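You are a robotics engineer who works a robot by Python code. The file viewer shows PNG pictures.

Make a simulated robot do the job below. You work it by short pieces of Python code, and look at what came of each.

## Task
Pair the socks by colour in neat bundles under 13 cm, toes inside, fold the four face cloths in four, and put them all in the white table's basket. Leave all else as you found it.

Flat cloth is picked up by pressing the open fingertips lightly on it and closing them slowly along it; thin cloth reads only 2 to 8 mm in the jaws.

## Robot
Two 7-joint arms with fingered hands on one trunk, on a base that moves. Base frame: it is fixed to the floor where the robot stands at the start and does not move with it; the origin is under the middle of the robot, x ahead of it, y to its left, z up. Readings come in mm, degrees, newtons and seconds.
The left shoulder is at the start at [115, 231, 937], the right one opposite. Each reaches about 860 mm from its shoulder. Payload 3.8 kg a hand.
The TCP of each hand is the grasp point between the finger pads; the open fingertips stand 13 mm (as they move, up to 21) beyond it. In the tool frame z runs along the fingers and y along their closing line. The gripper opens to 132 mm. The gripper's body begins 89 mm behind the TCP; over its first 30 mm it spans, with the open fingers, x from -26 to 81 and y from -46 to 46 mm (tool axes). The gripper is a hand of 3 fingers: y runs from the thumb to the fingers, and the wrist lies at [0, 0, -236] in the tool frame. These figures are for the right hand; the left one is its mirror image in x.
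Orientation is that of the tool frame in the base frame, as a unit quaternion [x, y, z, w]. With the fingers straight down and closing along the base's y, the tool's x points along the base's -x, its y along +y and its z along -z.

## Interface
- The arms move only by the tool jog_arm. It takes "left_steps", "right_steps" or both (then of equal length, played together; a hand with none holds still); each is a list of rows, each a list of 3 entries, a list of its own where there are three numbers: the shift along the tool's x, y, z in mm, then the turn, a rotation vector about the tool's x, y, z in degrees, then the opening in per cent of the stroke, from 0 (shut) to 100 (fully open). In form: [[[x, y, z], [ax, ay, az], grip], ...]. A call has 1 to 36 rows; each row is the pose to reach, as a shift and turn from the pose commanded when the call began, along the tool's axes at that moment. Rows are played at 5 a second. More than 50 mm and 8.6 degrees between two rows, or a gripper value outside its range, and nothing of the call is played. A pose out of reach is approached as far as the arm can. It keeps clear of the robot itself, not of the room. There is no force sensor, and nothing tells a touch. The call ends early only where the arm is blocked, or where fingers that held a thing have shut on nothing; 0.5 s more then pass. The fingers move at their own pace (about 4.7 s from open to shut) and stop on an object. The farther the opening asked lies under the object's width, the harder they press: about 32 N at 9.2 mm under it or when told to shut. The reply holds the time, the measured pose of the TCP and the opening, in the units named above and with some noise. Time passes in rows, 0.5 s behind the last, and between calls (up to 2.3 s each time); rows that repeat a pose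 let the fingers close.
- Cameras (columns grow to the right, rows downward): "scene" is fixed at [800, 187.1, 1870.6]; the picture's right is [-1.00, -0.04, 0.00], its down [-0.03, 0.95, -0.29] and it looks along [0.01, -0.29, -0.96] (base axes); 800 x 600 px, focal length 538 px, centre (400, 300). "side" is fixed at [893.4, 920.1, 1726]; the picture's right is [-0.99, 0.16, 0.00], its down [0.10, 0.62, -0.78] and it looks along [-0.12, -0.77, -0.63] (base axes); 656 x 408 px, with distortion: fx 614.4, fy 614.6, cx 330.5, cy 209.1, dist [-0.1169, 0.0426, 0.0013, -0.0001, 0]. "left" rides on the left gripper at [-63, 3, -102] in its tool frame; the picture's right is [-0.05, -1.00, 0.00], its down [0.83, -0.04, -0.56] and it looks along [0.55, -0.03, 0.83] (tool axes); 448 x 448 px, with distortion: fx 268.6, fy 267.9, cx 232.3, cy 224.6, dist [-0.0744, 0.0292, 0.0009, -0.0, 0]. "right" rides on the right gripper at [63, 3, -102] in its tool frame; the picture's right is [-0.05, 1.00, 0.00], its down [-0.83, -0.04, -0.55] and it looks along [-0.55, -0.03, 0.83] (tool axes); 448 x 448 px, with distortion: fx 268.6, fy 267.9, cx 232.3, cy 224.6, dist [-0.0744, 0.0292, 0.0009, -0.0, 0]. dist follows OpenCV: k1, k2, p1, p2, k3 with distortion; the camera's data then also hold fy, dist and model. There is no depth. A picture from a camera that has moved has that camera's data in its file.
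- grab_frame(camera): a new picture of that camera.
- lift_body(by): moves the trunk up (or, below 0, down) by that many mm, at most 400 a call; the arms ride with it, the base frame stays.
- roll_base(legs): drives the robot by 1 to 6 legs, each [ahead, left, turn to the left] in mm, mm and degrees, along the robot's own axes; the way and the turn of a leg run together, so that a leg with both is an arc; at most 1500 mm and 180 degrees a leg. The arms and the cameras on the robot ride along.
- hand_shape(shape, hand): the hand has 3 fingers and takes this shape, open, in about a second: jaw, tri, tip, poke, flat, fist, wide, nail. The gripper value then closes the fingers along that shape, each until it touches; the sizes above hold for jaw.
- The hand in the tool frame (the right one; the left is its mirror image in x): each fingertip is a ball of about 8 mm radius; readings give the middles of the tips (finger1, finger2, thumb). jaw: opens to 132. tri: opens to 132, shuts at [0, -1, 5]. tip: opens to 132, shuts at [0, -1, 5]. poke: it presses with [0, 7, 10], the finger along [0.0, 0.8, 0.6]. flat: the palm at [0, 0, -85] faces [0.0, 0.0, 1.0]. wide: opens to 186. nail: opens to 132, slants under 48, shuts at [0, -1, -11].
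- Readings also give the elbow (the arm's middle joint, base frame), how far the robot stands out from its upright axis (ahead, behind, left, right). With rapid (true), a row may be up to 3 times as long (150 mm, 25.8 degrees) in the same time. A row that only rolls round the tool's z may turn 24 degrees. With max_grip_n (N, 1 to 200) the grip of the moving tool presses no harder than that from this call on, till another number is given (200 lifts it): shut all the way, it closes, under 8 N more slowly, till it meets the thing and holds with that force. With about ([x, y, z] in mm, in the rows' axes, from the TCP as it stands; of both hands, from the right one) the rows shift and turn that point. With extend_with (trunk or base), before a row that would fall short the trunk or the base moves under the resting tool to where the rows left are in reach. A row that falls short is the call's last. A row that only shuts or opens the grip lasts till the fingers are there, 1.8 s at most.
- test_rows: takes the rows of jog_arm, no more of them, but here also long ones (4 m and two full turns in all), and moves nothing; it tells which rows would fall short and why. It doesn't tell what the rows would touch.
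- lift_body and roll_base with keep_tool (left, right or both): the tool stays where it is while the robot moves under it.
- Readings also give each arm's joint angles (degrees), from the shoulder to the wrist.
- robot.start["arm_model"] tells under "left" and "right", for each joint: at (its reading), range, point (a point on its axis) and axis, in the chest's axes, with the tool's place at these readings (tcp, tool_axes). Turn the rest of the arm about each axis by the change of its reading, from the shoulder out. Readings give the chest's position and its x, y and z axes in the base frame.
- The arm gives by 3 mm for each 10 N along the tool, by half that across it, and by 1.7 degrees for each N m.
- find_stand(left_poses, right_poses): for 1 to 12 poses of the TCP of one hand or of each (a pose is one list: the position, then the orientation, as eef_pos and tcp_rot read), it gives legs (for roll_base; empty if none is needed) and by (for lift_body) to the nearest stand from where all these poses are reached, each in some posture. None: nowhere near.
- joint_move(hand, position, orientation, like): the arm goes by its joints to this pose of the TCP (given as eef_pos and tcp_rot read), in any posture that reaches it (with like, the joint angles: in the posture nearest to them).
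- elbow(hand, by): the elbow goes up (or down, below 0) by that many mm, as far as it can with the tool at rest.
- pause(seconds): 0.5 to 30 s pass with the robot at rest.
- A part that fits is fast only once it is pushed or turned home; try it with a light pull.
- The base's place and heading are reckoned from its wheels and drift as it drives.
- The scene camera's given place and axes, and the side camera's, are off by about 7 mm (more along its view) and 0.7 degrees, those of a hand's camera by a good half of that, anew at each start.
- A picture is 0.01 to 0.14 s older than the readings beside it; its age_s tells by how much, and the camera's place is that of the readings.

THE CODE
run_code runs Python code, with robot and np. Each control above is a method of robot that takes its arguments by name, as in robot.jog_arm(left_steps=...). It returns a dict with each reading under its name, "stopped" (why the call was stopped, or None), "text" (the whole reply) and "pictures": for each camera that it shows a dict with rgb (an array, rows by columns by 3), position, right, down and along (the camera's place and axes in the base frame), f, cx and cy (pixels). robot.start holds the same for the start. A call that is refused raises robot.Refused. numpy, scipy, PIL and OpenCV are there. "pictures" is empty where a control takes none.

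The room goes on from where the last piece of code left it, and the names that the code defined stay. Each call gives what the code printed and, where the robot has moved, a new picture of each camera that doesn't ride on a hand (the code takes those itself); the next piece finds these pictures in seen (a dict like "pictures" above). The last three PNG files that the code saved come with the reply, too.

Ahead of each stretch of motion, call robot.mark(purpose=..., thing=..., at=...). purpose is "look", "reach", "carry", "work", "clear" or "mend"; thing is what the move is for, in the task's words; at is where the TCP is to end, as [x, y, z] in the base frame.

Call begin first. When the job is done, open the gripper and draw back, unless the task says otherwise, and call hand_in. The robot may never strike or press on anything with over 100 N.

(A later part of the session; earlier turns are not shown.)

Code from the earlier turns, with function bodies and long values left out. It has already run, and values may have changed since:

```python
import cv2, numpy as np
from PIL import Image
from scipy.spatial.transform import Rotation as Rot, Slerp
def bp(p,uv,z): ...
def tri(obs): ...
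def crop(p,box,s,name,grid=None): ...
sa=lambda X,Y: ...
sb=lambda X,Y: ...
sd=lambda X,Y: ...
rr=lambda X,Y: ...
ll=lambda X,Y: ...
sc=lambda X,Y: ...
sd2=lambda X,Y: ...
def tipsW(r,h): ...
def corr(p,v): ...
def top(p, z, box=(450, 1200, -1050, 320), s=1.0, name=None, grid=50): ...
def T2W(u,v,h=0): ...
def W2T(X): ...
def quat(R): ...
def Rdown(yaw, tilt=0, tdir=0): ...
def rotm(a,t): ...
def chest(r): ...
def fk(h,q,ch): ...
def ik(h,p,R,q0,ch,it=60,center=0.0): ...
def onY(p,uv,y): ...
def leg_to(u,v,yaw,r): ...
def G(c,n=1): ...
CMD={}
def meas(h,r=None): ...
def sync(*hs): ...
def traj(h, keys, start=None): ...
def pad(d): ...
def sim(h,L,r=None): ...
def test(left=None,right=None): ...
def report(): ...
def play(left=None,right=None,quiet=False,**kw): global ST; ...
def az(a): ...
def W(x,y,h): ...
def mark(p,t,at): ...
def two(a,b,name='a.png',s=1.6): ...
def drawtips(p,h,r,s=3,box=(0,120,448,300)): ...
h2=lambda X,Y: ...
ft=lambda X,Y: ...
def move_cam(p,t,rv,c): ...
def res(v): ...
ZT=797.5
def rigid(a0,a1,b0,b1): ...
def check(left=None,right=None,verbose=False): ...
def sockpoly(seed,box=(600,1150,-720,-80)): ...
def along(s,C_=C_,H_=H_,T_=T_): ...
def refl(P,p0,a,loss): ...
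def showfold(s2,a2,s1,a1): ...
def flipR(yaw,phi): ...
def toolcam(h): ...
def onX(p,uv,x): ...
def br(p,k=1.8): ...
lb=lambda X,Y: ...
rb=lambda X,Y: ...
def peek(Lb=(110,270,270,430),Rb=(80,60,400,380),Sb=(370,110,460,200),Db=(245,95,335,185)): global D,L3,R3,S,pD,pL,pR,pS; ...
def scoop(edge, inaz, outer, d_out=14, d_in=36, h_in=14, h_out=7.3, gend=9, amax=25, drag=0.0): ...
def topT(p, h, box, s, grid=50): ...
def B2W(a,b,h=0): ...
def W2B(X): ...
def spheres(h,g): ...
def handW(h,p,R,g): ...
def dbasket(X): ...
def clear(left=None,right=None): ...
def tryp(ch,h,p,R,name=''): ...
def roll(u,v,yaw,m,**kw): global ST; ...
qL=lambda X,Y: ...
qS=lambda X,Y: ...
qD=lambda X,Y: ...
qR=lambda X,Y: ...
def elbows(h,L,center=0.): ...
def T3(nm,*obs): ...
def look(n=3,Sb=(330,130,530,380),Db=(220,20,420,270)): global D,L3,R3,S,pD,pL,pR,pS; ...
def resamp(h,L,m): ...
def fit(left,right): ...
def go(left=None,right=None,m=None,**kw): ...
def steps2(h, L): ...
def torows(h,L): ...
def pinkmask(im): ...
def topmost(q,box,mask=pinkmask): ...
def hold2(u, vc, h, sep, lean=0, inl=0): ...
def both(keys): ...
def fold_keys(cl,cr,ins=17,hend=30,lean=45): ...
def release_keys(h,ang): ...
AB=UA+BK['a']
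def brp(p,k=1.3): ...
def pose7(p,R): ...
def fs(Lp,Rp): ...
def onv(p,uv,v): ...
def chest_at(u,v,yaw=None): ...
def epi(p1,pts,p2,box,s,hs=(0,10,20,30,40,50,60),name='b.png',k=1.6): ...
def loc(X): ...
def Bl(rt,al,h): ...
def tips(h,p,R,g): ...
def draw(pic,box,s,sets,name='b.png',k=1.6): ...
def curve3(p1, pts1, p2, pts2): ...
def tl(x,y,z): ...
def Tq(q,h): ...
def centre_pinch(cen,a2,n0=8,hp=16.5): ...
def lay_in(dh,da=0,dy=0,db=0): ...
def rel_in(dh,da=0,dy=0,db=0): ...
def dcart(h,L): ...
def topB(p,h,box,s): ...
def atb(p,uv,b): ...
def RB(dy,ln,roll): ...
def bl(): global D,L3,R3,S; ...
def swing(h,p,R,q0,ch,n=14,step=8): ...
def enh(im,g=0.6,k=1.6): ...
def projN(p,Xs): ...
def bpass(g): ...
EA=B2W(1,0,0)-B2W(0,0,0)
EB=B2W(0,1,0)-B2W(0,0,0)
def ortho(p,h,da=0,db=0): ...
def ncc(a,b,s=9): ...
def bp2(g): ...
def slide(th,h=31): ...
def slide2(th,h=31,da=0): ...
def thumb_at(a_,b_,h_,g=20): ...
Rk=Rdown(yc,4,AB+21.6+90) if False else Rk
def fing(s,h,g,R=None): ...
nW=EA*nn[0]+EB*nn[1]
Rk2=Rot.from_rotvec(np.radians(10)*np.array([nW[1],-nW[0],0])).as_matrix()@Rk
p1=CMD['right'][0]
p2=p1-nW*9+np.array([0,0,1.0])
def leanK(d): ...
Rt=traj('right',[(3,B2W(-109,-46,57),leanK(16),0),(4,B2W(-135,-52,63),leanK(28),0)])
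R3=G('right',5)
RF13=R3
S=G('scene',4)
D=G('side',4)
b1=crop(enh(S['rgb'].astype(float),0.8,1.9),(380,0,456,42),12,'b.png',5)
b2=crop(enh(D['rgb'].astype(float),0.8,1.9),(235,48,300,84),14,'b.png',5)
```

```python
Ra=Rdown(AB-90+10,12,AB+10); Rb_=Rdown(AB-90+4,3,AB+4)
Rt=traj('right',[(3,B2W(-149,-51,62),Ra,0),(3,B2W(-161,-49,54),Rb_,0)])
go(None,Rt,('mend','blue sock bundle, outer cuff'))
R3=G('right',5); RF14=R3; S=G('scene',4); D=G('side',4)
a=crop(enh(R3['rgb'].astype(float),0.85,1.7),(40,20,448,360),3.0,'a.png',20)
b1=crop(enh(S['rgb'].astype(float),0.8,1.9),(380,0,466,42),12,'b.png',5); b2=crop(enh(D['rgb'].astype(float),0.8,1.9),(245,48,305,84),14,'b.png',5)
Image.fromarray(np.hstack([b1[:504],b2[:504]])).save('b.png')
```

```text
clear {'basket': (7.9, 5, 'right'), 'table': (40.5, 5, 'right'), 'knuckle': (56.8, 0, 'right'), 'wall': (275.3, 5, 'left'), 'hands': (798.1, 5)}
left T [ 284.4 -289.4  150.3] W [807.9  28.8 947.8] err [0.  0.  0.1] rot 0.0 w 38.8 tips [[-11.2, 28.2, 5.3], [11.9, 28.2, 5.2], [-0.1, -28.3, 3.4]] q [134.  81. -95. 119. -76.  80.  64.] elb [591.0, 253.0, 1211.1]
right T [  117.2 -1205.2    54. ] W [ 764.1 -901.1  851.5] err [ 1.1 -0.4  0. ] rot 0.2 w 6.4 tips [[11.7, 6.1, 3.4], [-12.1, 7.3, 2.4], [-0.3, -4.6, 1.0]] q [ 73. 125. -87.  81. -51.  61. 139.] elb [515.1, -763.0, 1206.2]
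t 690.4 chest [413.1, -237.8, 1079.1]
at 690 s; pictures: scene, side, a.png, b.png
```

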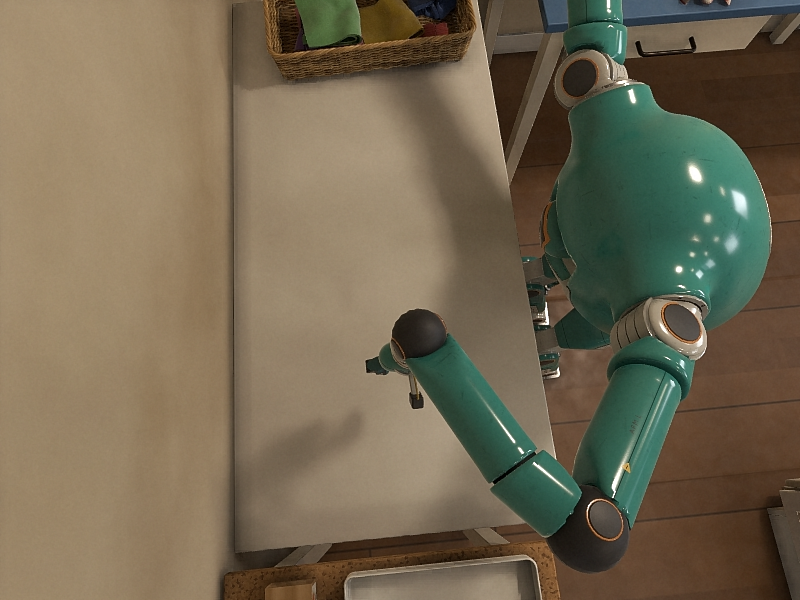

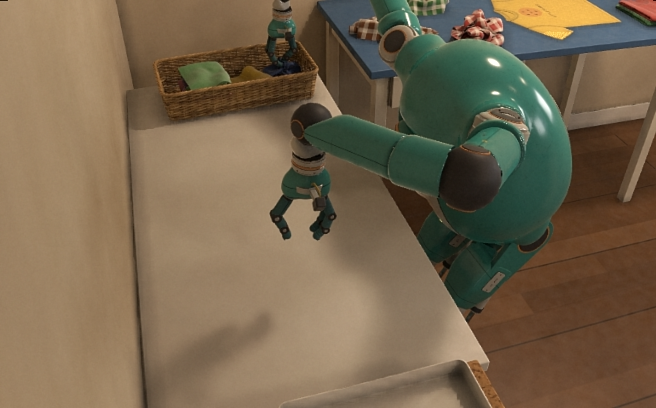

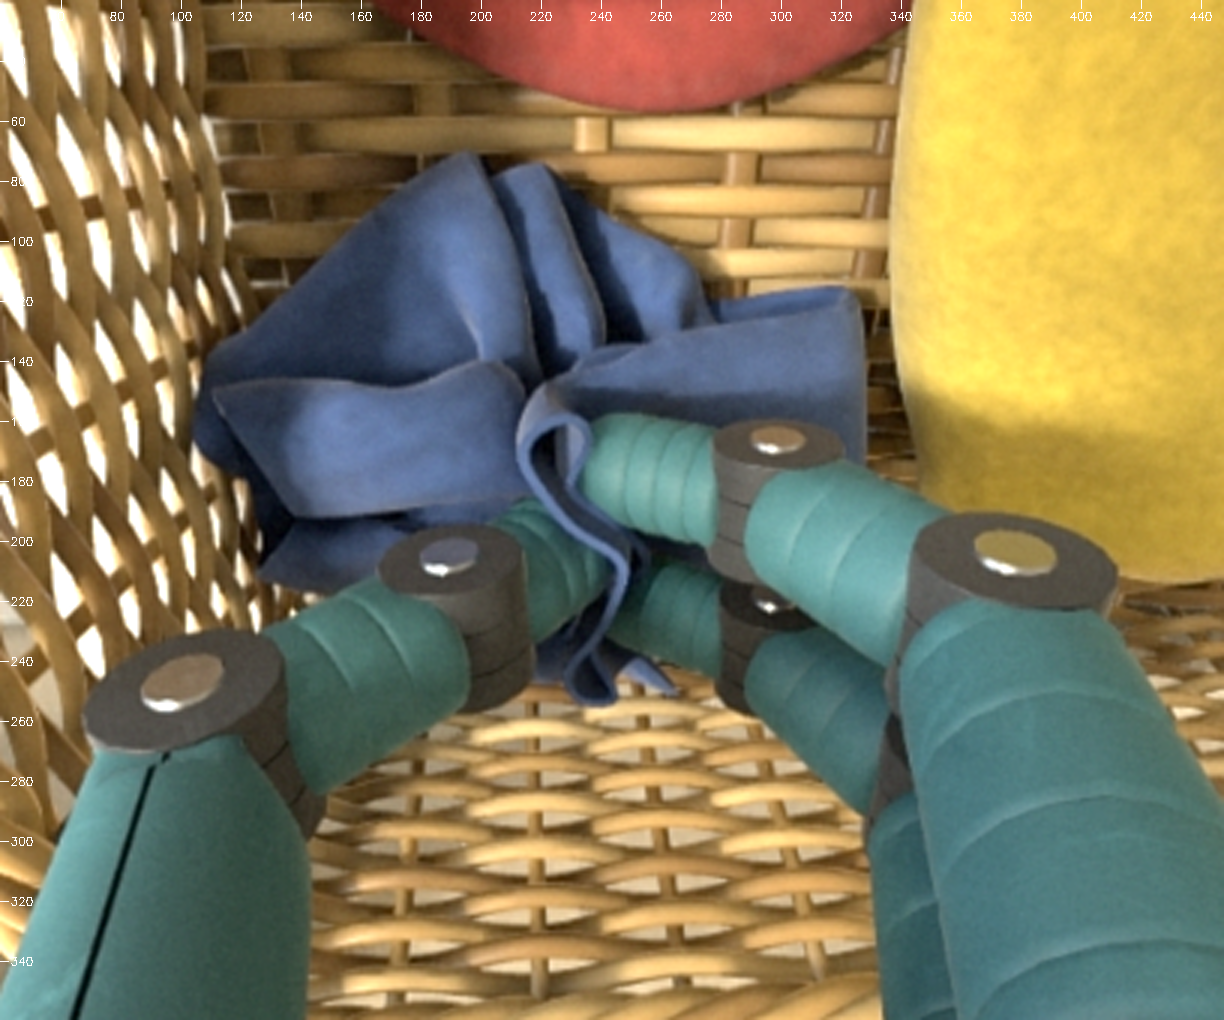

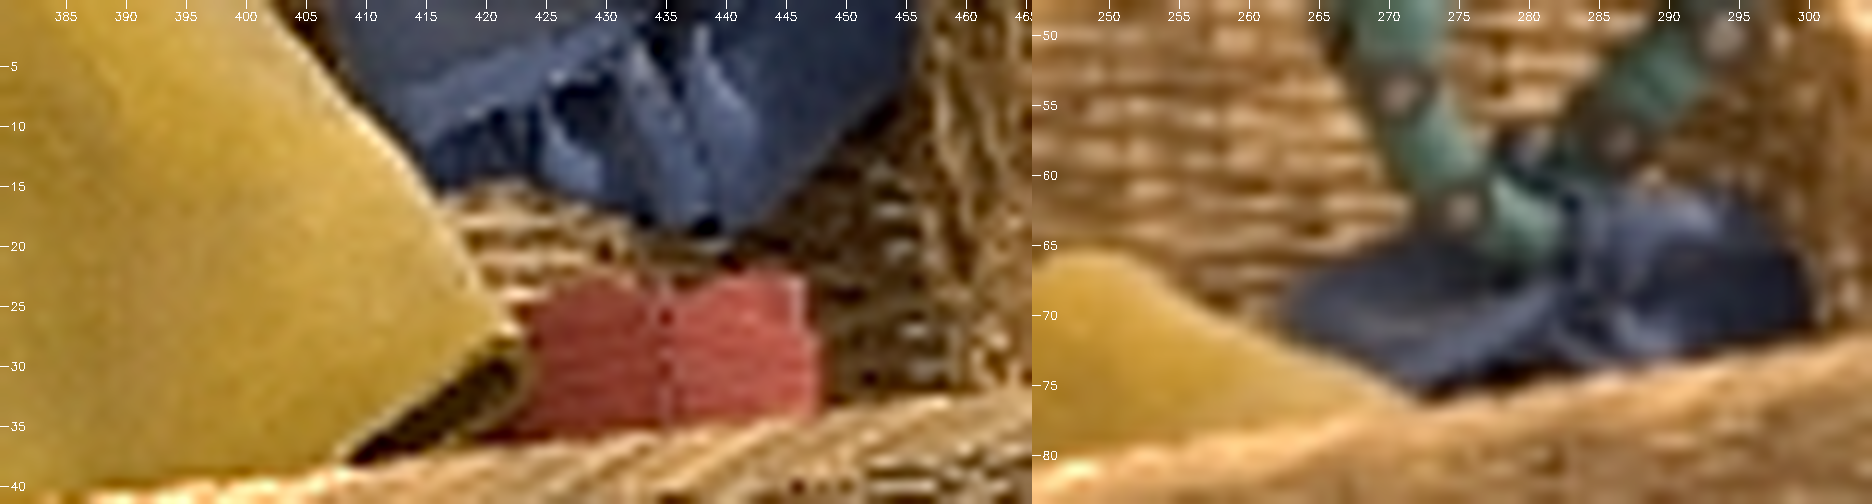

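```python
PB={}
for nm,o in (('back',[(S,(456.5,3)),(D,(300,69)),(RF14,(104,160))]),('left corner',[(S,(439,19)),(RF14,(196,70))]),('front left',[(S,(412,8)),(RF14,(326,119))]),('inner cuff l',[(RF14,(111,152)),(D,(293,62))])):
    X=T3(nm,*o); PB[nm]=W2B(X); print('   B',W2B(X).round())
for b_ in (-60,-70,-80): print('front D',atb(D,(262.3,70),b_))
for h in (15,25,35): print(h,'front RF14',W2B(np.ravel(bp(RF14,(328,170),ZT+h))).round(),'right tip',W2B(np.ravel(bp(RF14,(266,251),ZT+h))).round(),'back r',W2B(np.ravel(bp(RF14,(126,211),ZT+h+20))).round())
```

```text
back [ 701. -899.] h 31 [2.1, 1.5, 2.0]
   B [-221.  -36.   31.]
left corner [ 741. -855.] h 22 [2.4, 2.4]
   B [-175.   -0.   22.]
front left [ 805. -865.] h 37 [6.6, 6.6]
   B [-114.  -21.   37.]
inner cuff l [ 722. -879.] h 70 [5.4, 5.4]
   B [-198.  -20.   70.]
front D [-100.  -60.   37.]
front D [-102.  -70.   32.]
front D [-105.  -80.   27.]
15 front RF14 [-104.  -51.   15.] right tip [-136. -111.   15.] back r [-217.  -65.   35.]
25 front RF14 [-108.  -47.   25.] right tip [-138. -103.   25.] back r [-213.  -59.   45.]
35 front RF14 [-113.  -43.   35.] right tip [-140.  -94.   35.] back r [-209.  -53.   55.]
at 690 s; pictures: none, as the robot has not moved
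```

```python
p1=CMD['right'][0]; n2=EA*np.cos(np.radians(4))+EB*np.sin(np.radians(4))
p2=p1+n2*3.5
Rt=traj('right',[(3,p2,Rb_,14)])+[(p2,Rb_,14.)]
go(None,Rt,('mend','blue sock bundle, outer cuff'))
R3=G('right',5); RF15=R3
a=crop(enh(R3['rgb'].astype(float),0.85,1.7),(80,60,400,340),4,'a.png',20)
```

```text
clear {'basket': (8.4, 3, 'right'), 'table': (40.2, 2, 'right'), 'knuckle': (57.4, 2, 'right'), 'wall': (275.3, 3, 'left'), 'hands': (797.0, 2)}
left T [ 284.5 -289.4  150.2] W [808.   28.9 947.7] err [0.1 0.1 0. ] rot 0.0 w 38.8 tips [[-11.2, 28.2, 5.3], [11.9, 28.2, 5.2], [-0.1, -28.3, 3.4]] q [134.  81. -95. 119. -76.  80.  64.] elb [591.0, 253.0, 1211.1]
right T [  119.9 -1204.4    53.9] W [ 766.7 -899.9  851.4] err [ 0.3 -0.  -0.1] rot 0.2 w 15.6 tips [[12.6, 15.8, 4.3], [-11.5, 15.9, 4.8], [0.4, -17.4, 3.8]] q [ 73. 125. -87.  81. -51.  61. 140.] elb [517.3, -762.9, 1205.0]
t 691.5 chest [413.2, -237.8, 1079.1]
at 692 s; pictures: scene, side, a.png
```

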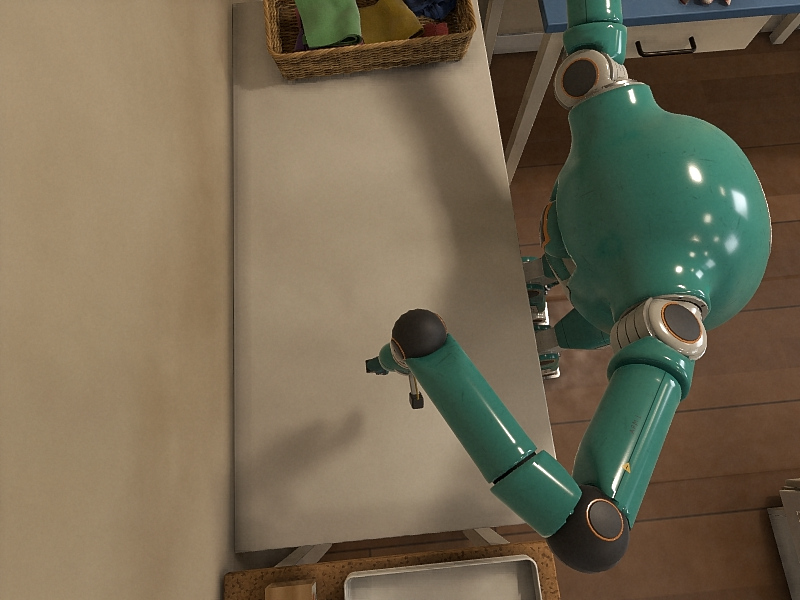

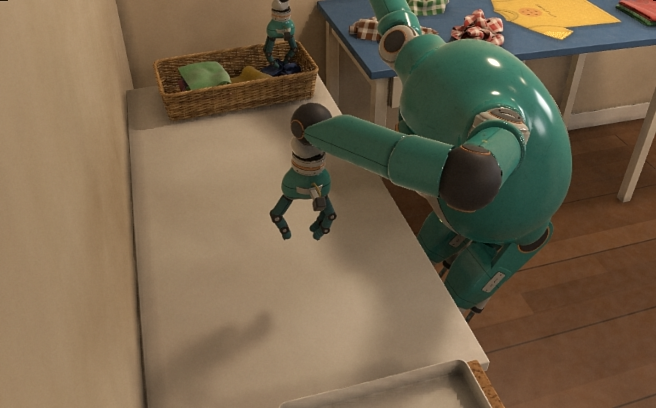

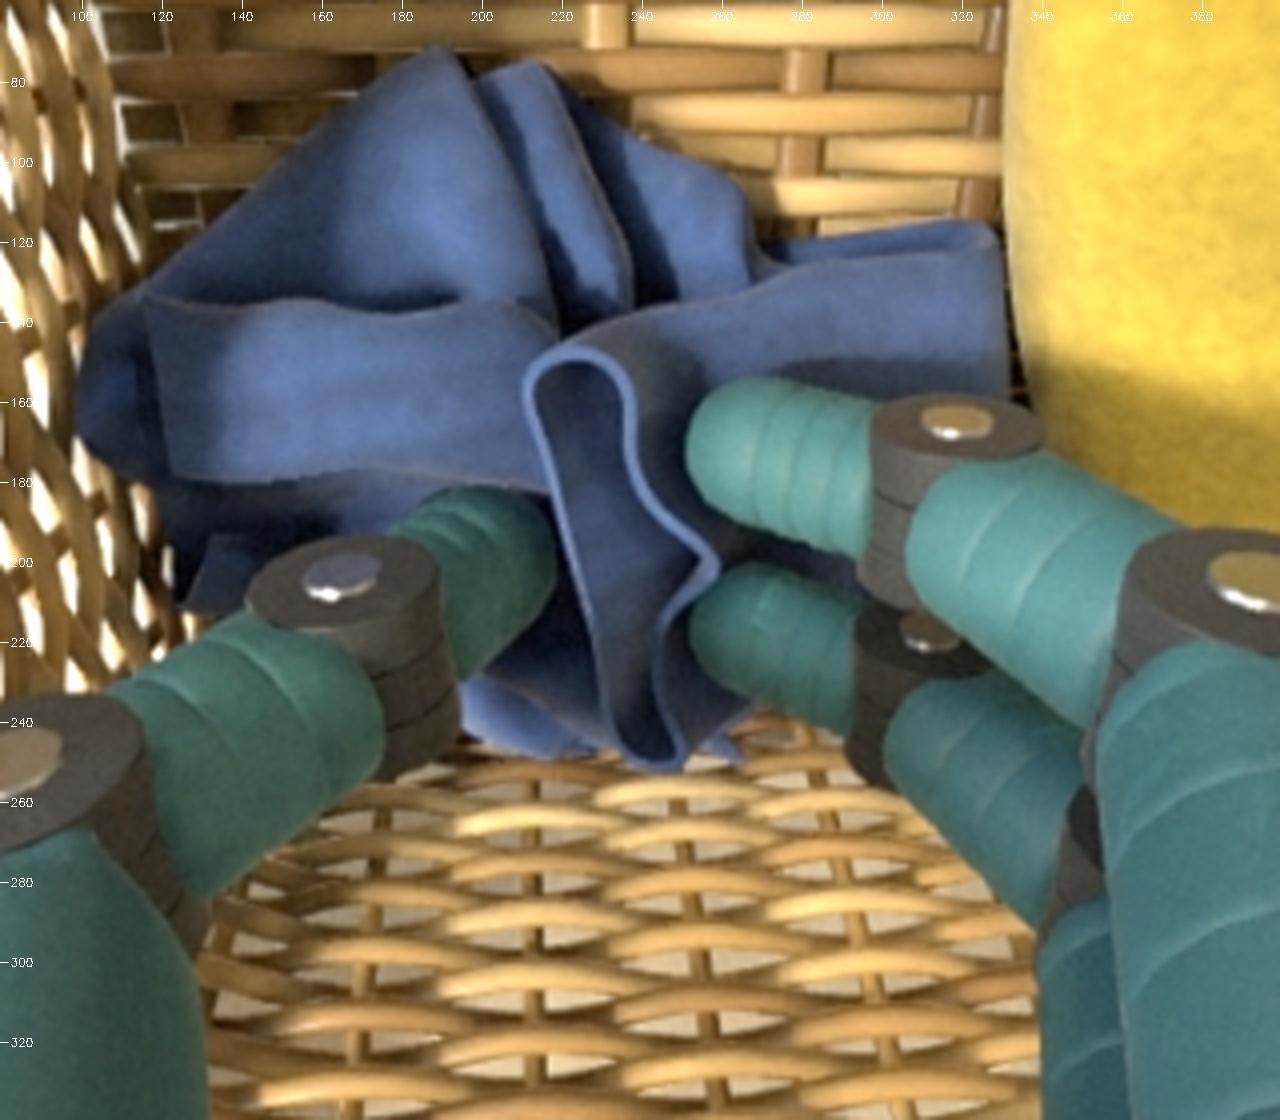

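```python
p1=CMD['right'][0]
p2=p1+np.array([0,0,-6.])+n2*1.0; p3=p2-n2*5
Rt=traj('right',[(2,p2,Rb_,14)])+[(p2+(p3-p2)*k/4,Rb_,14*(1-k/4)) for k in range(1,5)]+[(p3,Rb_,0.)]*2
go(None,Rt,('mend','blue sock bundle, outer cuff'))
R3=G('right',3); RF16=R3
a=crop(enh(R3['rgb'].astype(float),0.85,1.7),(80,60,400,340),3,'a.png',20)
print(W2B(CMD['right'][0]))
```

```text
clear {'basket': (6.8, 5, 'right'), 'table': (34.2, 1, 'right'), 'knuckle': (51.4, 1, 'right'), 'wall': (275.3, 7, 'left'), 'hands': (797.3, 0)}
left T [ 284.5 -289.4  150.2] W [808.   28.9 947.7] err [0.1 0.1 0. ] rot 0.0 w 38.8 tips [[-11.2, 28.2, 5.3], [11.9, 28.2, 5.2], [-0.1, -28.3, 3.4]] q [134.  81. -95. 119. -76.  80.  64.] elb [591.0, 253.0, 1211.1]
right T [  116.4 -1205.     48. ] W [ 763.3 -901.   845.5] err [ 0.8 -0.2  0. ] rot 0.3 w 4.8 tips [[12.3, 5.7, 2.8], [-12.3, 6.0, 3.1], [0.3, -3.7, 0.2]] q [ 77. 125. -91.  82. -53.  60. 140.] elb [514.1, -765.0, 1201.9]
t 693.4 chest [413.2, -237.8, 1079.2]
[-161.5  -49.    48. ]
at 694 s; pictures: scene, side, a.png
```

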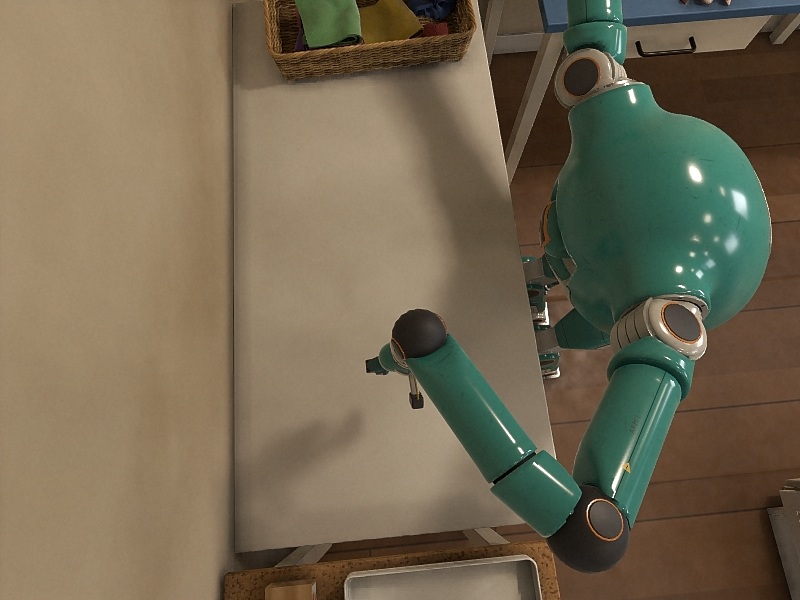

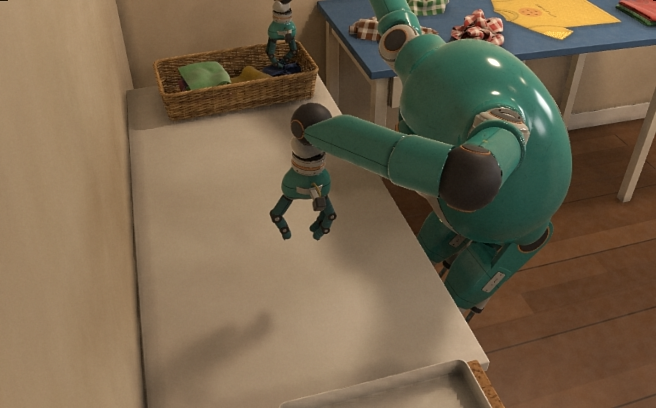

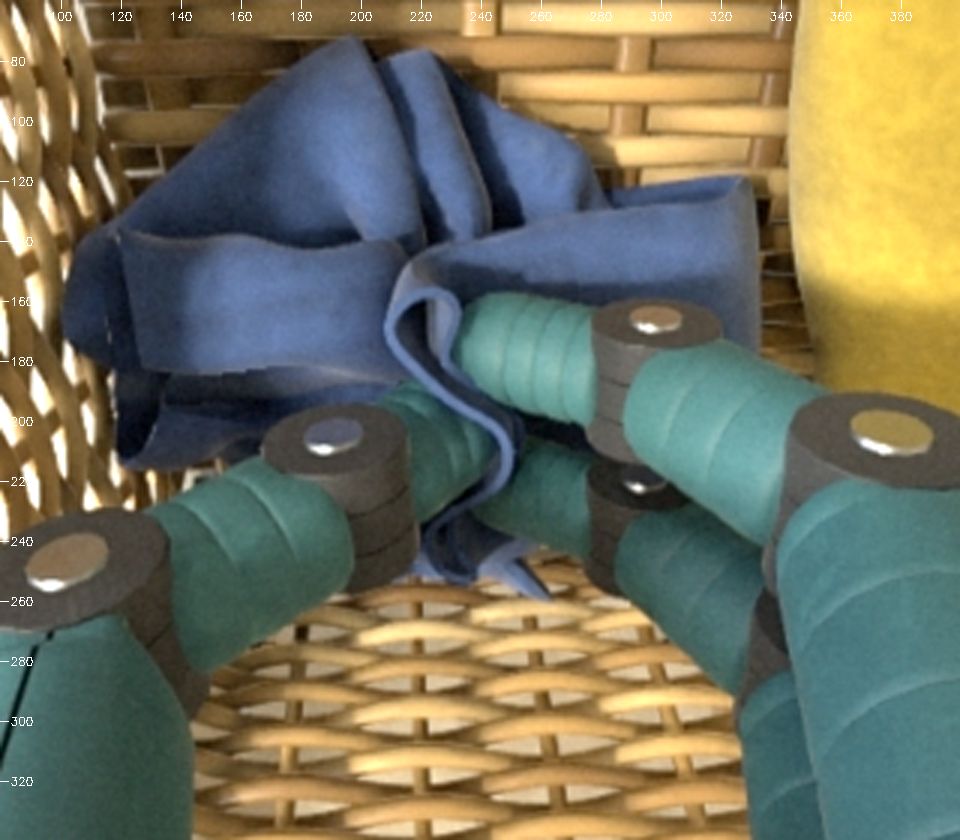

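```python
Rm1=Rdown(AB-90+2,-13,AB+2); Rm2=Rdown(AB-90,-30,AB)
Rt=traj('right',[(3,B2W(-168,-48,58),Rm1,0),(3,B2W(-187,-47,60),Rm2,0)])
c=clear(None,Rt); print(c)
assert c['basket'][0]>5
go(None,Rt,('mend','blue sock bundle, outer cuff'))
R3=G('right',5); RF17=R3; S=G('scene',4); D=G('side',4)
a=crop(enh(R3['rgb'].astype(float),0.85,1.7),(100,20,448,360),3.0,'a.png',20)
b1=crop(enh(S['rgb'].astype(float),0.8,1.9),(380,0,466,42),12,'b.png',5); b2=crop(enh(D['rgb'].astype(float),0.8,1.9),(245,48,305,84),14,'b.png',5)
Image.fromarray(np.hstack([b1[:504],b2[:504]])).save('b.png')
```

```text
{'basket': (10.2, 0, 'right'), 'table': (37.7, 0, 'right'), 'knuckle': (50.3, 5, 'right'), 'wall': (275.3, 5, 'left'), 'hands': (789.0, 5)}
clear {'basket': (10.2, 0, 'right'), 'table': (37.7, 0, 'right'), 'knuckle': (50.3, 5, 'right'), 'wall': (275.3, 5, 'left'), 'hands': (789.0, 5)}
left T [ 284.5 -289.4  150.2] W [808.   28.8 947.7] err [0.1 0.  0. ] rot 0.0 w 38.8 tips [[-11.2, 28.2, 5.3], [11.9, 28.2, 5.2], [-0.1, -28.3, 3.4]] q [134.  81. -95. 119. -76.  80.  64.] elb [590.8, 252.0, 1211.0]
right T [   91.3 -1203.9    60.2] W [ 738.2 -903.2  857.7] err [1.1 0.1 0.2] rot 0.3 w 4.4 tips [[12.3, 5.7, 2.8], [-12.3, 6.0, 3.1], [-0.1, -3.4, -0.3]] q [ 73. 108. -76.  66. -76.  97. 153.] elb [591.0, -766.0, 1147.9]
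t 698.0 chest [413.2, -237.9, 1079.2]
at 698 s; pictures: scene, side, a.png, b.png
```

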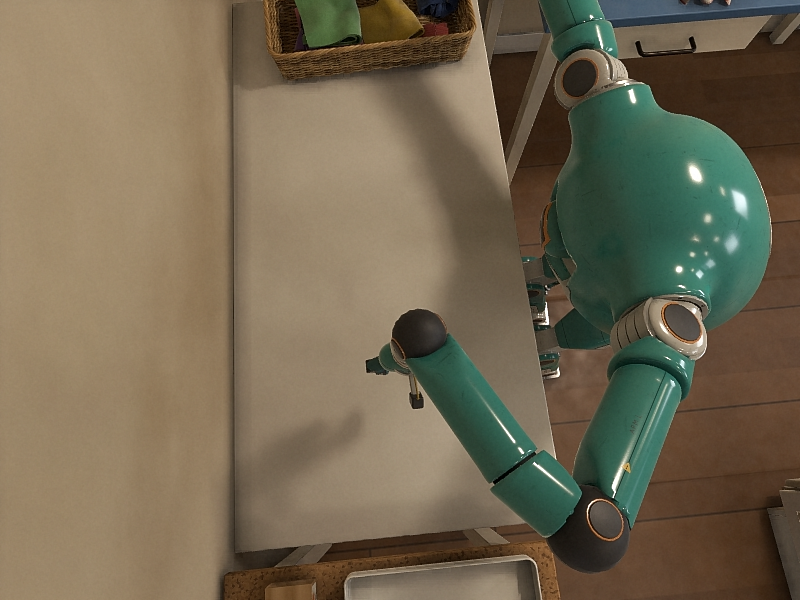

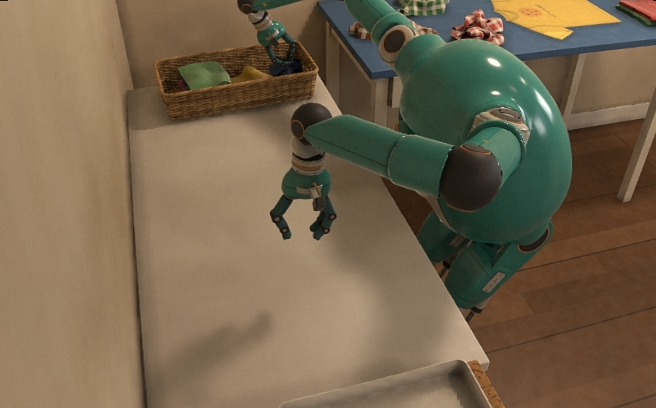

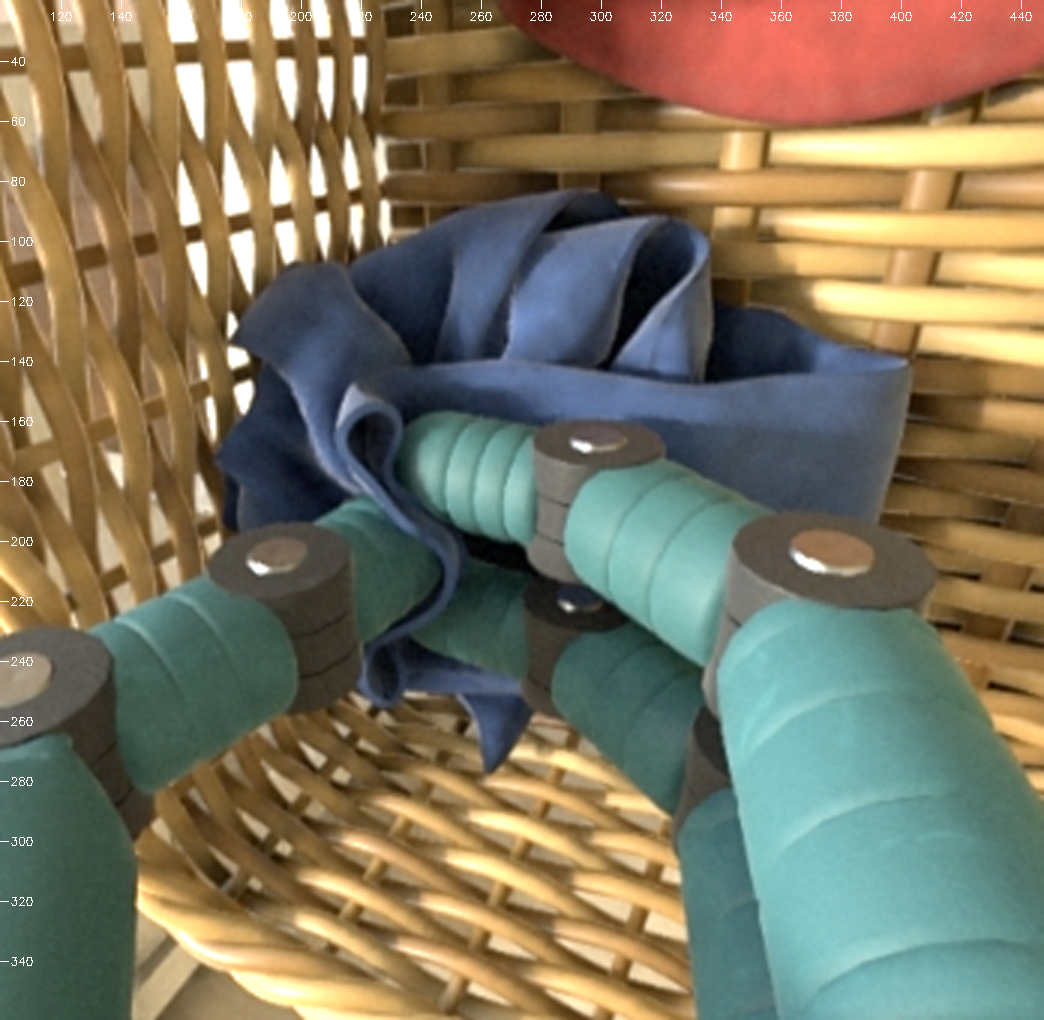

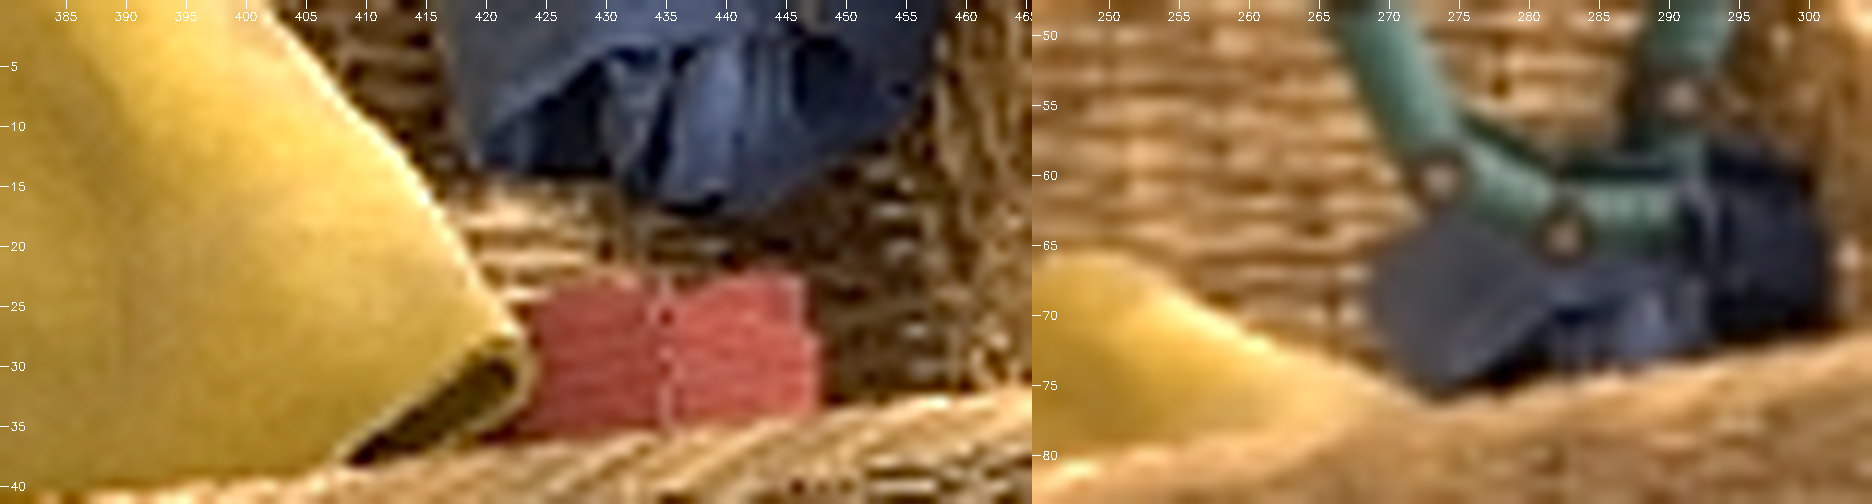

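```python
Rt=traj('right',[(3,B2W(-187,-47,63),Rm2,15),(2,B2W(-184,-47,92),Rdown(AB-90,-26,AB),20),(7,B2W(-160,-50,215),Rdown(AB-90+20,0,AB),60)])
c=clear(None,Rt); print(c)
assert c['basket'][0]>5
go(None,Rt,('clear','blue sock bundle'))
R3=G('right',8); RF18=R3; S=G('scene',6); D=G('side',6)
a=crop(enh(R3['rgb'].astype(float),0.85,1.7),(60,0,448,300),3.4,'a.png',20)
b1=crop(enh(S['rgb'].astype(float),0.8,1.9),(380,0,466,42),12,'b.png',5); b2=crop(enh(D['rgb'].astype(float),0.8,1.9),(245,48,305,84),14,'b.png',5)
Image.fromarray(np.hstack([b1[:504],b2[:504]])).save('b.png')
```

```text
{'basket': (8.1, 2, 'right'), 'table': (42.6, 1, 'right'), 'knuckle': (50.6, 1, 'right'), 'wall': (275.3, 11, 'left'), 'hands': (783.3, 6)}
clear {'basket': (8.1, 2, 'right'), 'table': (42.6, 1, 'right'), 'knuckle': (50.6, 1, 'right'), 'wall': (275.3, 11, 'left'), 'hands': (783.3, 6)}
left T [ 284.4 -289.3  150.2] W [807.9  28.9 947.7] err [0.  0.1 0. ] rot 0.0 w 38.8 tips [[-11.2, 28.2, 5.3], [11.9, 28.2, 5.2], [-0.1, -28.3, 3.4]] q [134.  81. -95. 119. -76.  80.  64.] elb [590.8, 253.1, 1211.0]
right T [  117.3 -1205.3   215. ] W [ 764.2 -901.2 1012.5] err [ 0.   0.3 -0. ] rot 0.3 w 59.4 tips [[13.2, 37.5, 4.9], [-11.9, 37.7, 6.4], [-0.5, -38.9, 3.7]] q [ 86. 127. -69.  70. -65.  95. 127.] elb [501.1, -762.0, 1211.0]
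t 701.2 chest [413.3, -237.8, 1078.5]
at 701 s; pictures: scene, side, a.png, b.png
```

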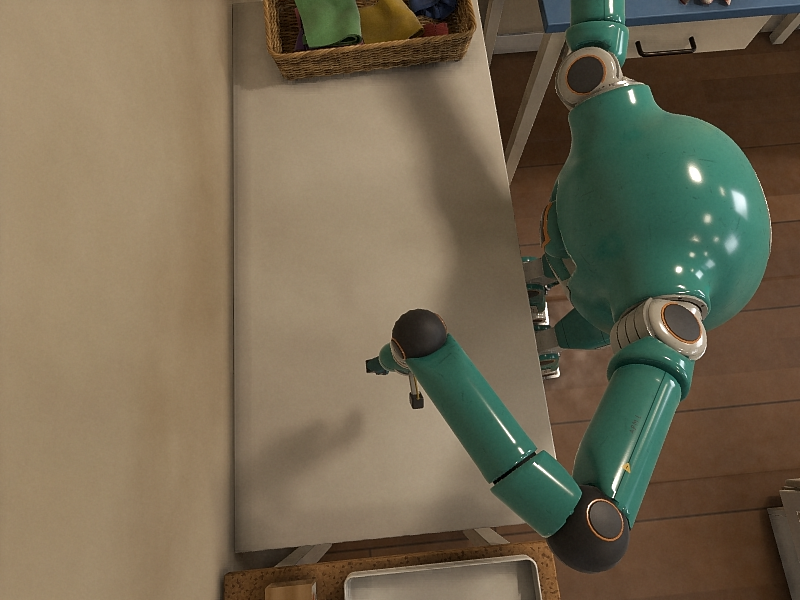

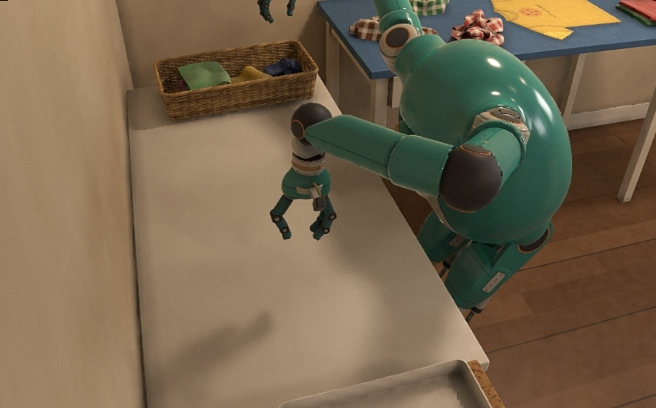

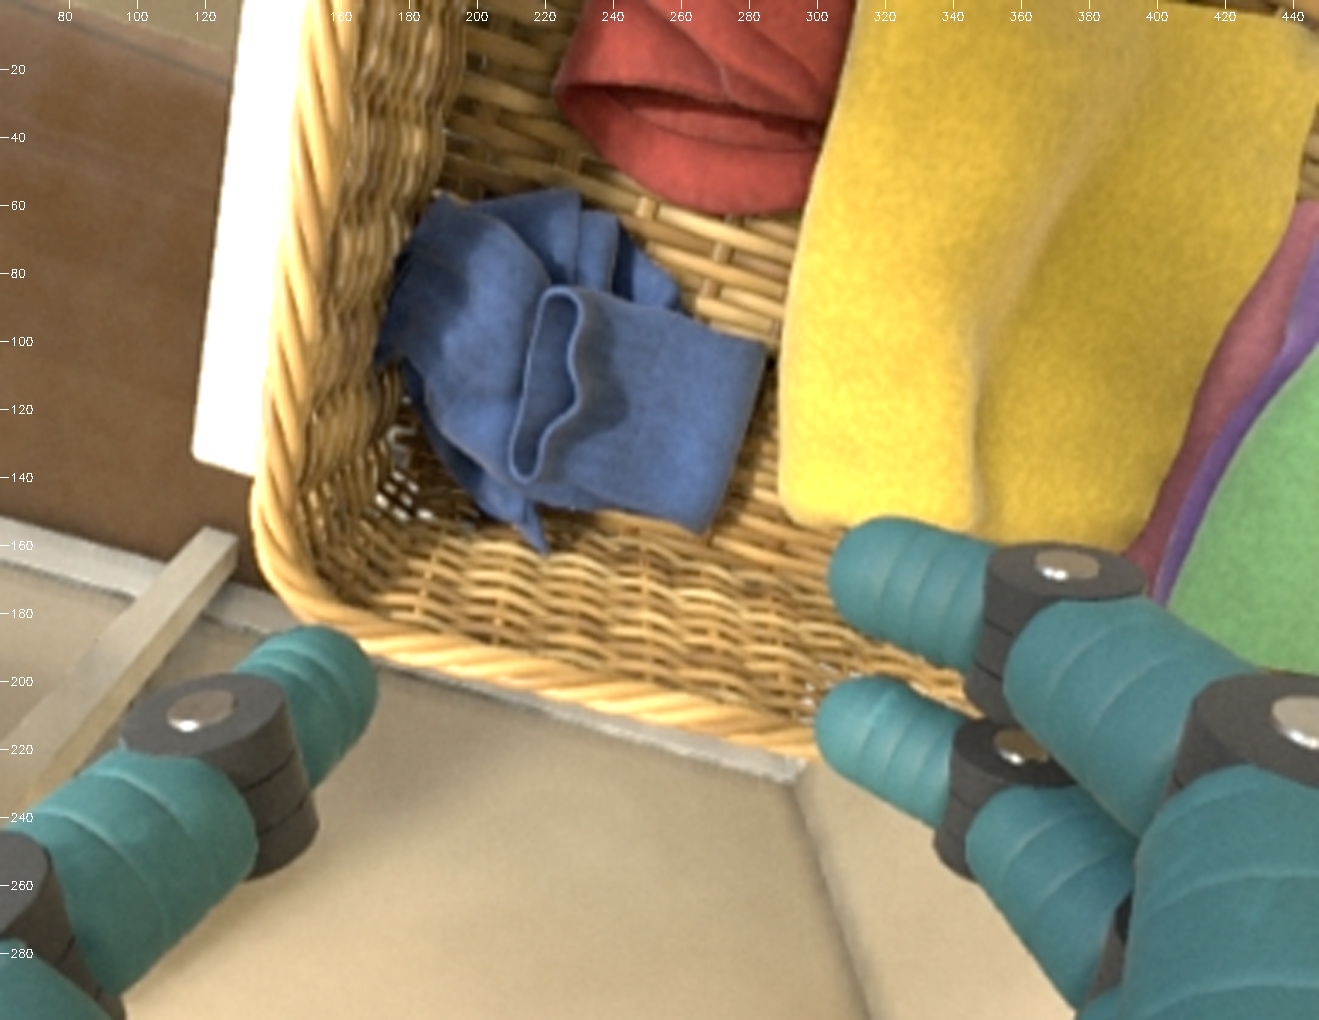

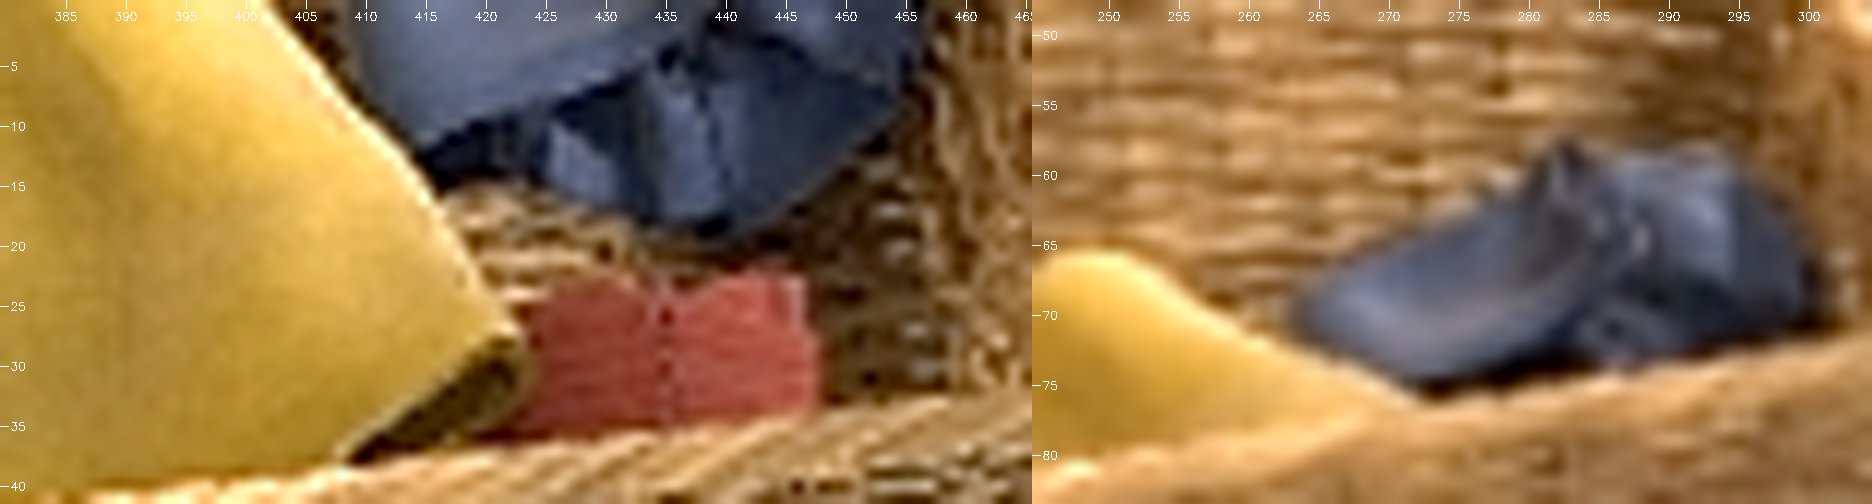

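```python
a=crop(enh(RF18['rgb'].astype(float),0.75,2.0),(160,45,300,175),8,'a.png',10)
print(W2B(np.array(RF18['position'])).round())
PB={}
for nm,o in (('back',[(S,(456.5,3)),(D,(300.3,69)),(RF18,(171,103))]),('left corner',[(S,(438,19)),(RF18,(230,55.5))]),('front left',[(S,(413,12)),(RF18,(285,101))]),('front right',[(D,(262.7,70)),(RF18,(266,156))]),('inner cuff l',[(RF18,(189,58)),(S,(453,8.5))]),('inner cuff lD',[(RF18,(189,58)),(D,(295,69))]),('top',[(D,(282.5,57.5)),(RF18,(214,141))])):
    X=T3(nm,*o); PB[nm]=W2B(X); print('   B',W2B(X).round())
for h in (10,20,30,40): print(h,[W2B(np.ravel(bp(RF18,uv,ZT+h))).round()[:2].tolist() for uv in ((285,101),(266,156),(220,162),(170,105),(189,58),(230,55))])
```

```text
[-179.    6.  319.]
back [ 700. -922.] h 15 [6.7, 4.8, 3.1]
   B [-227.  -59.   15.]
left corner [ 742. -857.] h 19 [3.9, 3.9]
   B [-175.   -3.   19.]
front left [ 807. -868.] h 27 [1.0, 1.0]
   B [-112.  -24.   27.]
front right [ 821. -929.] h 22 [1.5, 1.5]
   B [-109.  -87.   22.]
inner cuff l [ 708. -875.] h 35 [2.7, 2.7]
   B [-211.  -14.   35.]
inner cuff lD [ 714. -875.] h 46 [7.6, 7.6]
   B [-205.  -15.   46.]
top [ 756. -927.] h 63 [0.0, 0.0]
   B [-173.  -74.   63.]
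10 [[-110.0, -26.0], [-107.0, -90.0], [-158.0, -113.0], [-227.0, -65.0], [-217.0, -16.0], [-178.0, -2.0]]
20 [[-112.0, -25.0], [-110.0, -87.0], [-158.0, -109.0], [-226.0, -63.0], [-216.0, -15.0], [-178.0, -1.0]]
30 [[-114.0, -24.0], [-112.0, -84.0], [-159.0, -105.0], [-224.0, -61.0], [-214.0, -14.0], [-178.0, -1.0]]
40 [[-116.0, -23.0], [-114.0, -80.0], [-160.0, -101.0], [-222.0, -58.0], [-213.0, -14.0], [-178.0, -1.0]]
at 701 s; pictures: a.png
```

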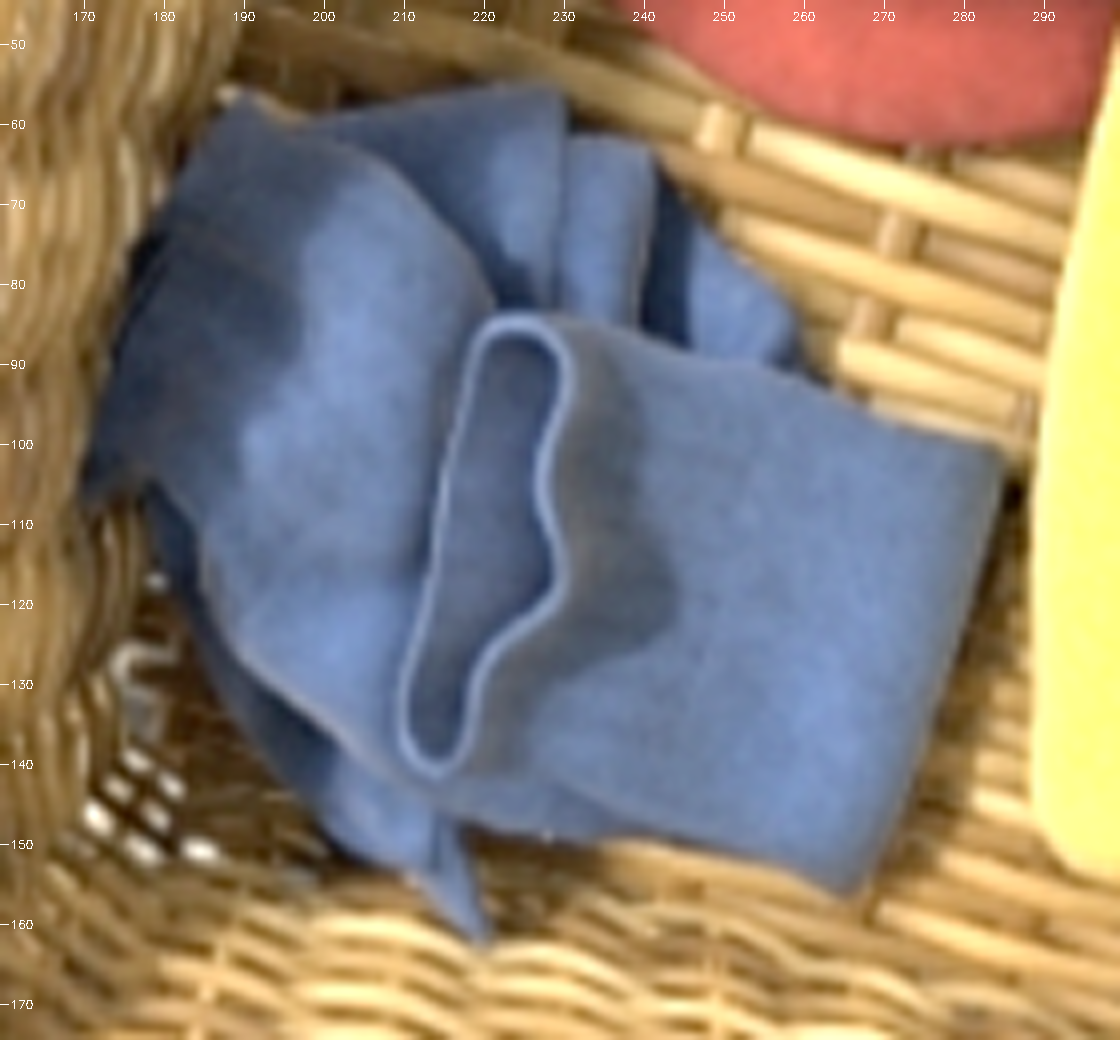

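```python
Rq=Rdown(AB-15,22,AB-90)
def thumb_at(a_,b_,h_,g=12): return B2W(a_,b_,h_)-Rq@np.array([0,-g/2-8.5,4.0])
k0=thumb_at(-196,2,95); k1=thumb_at(-197,1,51); k2=thumb_at(-198,-28,53); k3=thumb_at(-194,-26,95)
for k in (k1,k2): print(W2B(k).round(),[W2B(x).round() for x in tips('right',k,Rq,12)])
RtA=traj('right',[(9,k0,Rq,12),(3,k1,Rq,12)])
RtB=traj('right',[(5,k2,Rq,12)],start=(k1,Rq,12))+traj('right',[(2,k3,Rq,14),(6,B2W(-165,-45,205),Rdown(AB-15),60)],start=(k2,Rq,12))
print(clear(None,RtA+RtB),check(None,RtA+RtB))
for h in (45,55,65): print(h,[W2B(np.ravel(bp(RF18,uv,ZT+h))).round()[:2].tolist() for uv in ((196,61),(205,64),(214,74),(221,83))])
X=T3('edge',(RF18,(205,64)),(D,(290,66))); print(W2B(X).round())
X=T3('edge',(RF18,(205,64)),(S,(446,4))); print(W2B(X).round())
```

```text
[-193.   15.   49.] [array([-201.,   29.,   38.]), array([-178.,   23.,   41.]), array([-197.,    1.,   51.])]
[-194.  -14.   51.] [array([-202.,   -0.,   40.]), array([-179.,   -6.,   43.]), array([-198.,  -28.,   53.])]
{'basket': (6.5, 16, 'right'), 'table': (30.6, 11, 'right'), 'knuckle': (41.9, 11, 'right'), 'wall': (275.3, 24, 'left'), 'hands': (685.5, 8)} True
45 [[-206.0, -14.0], [-198.0, -14.0], [-188.0, -19.0], [-180.0, -25.0]]
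55 [[-205.0, -13.0], [-197.0, -13.0], [-188.0, -18.0], [-180.0, -24.0]]
65 [[-204.0, -12.0], [-197.0, -12.0], [-187.0, -18.0], [-180.0, -23.0]]
edge [ 729. -872.] h 58 [8.0, 8.0]
[-189.  -15.   58.]
edge [ 725. -872.] h 50 [3.8, 3.8]
[-194.  -14.   50.]
at 701 s; pictures: scene, side
```

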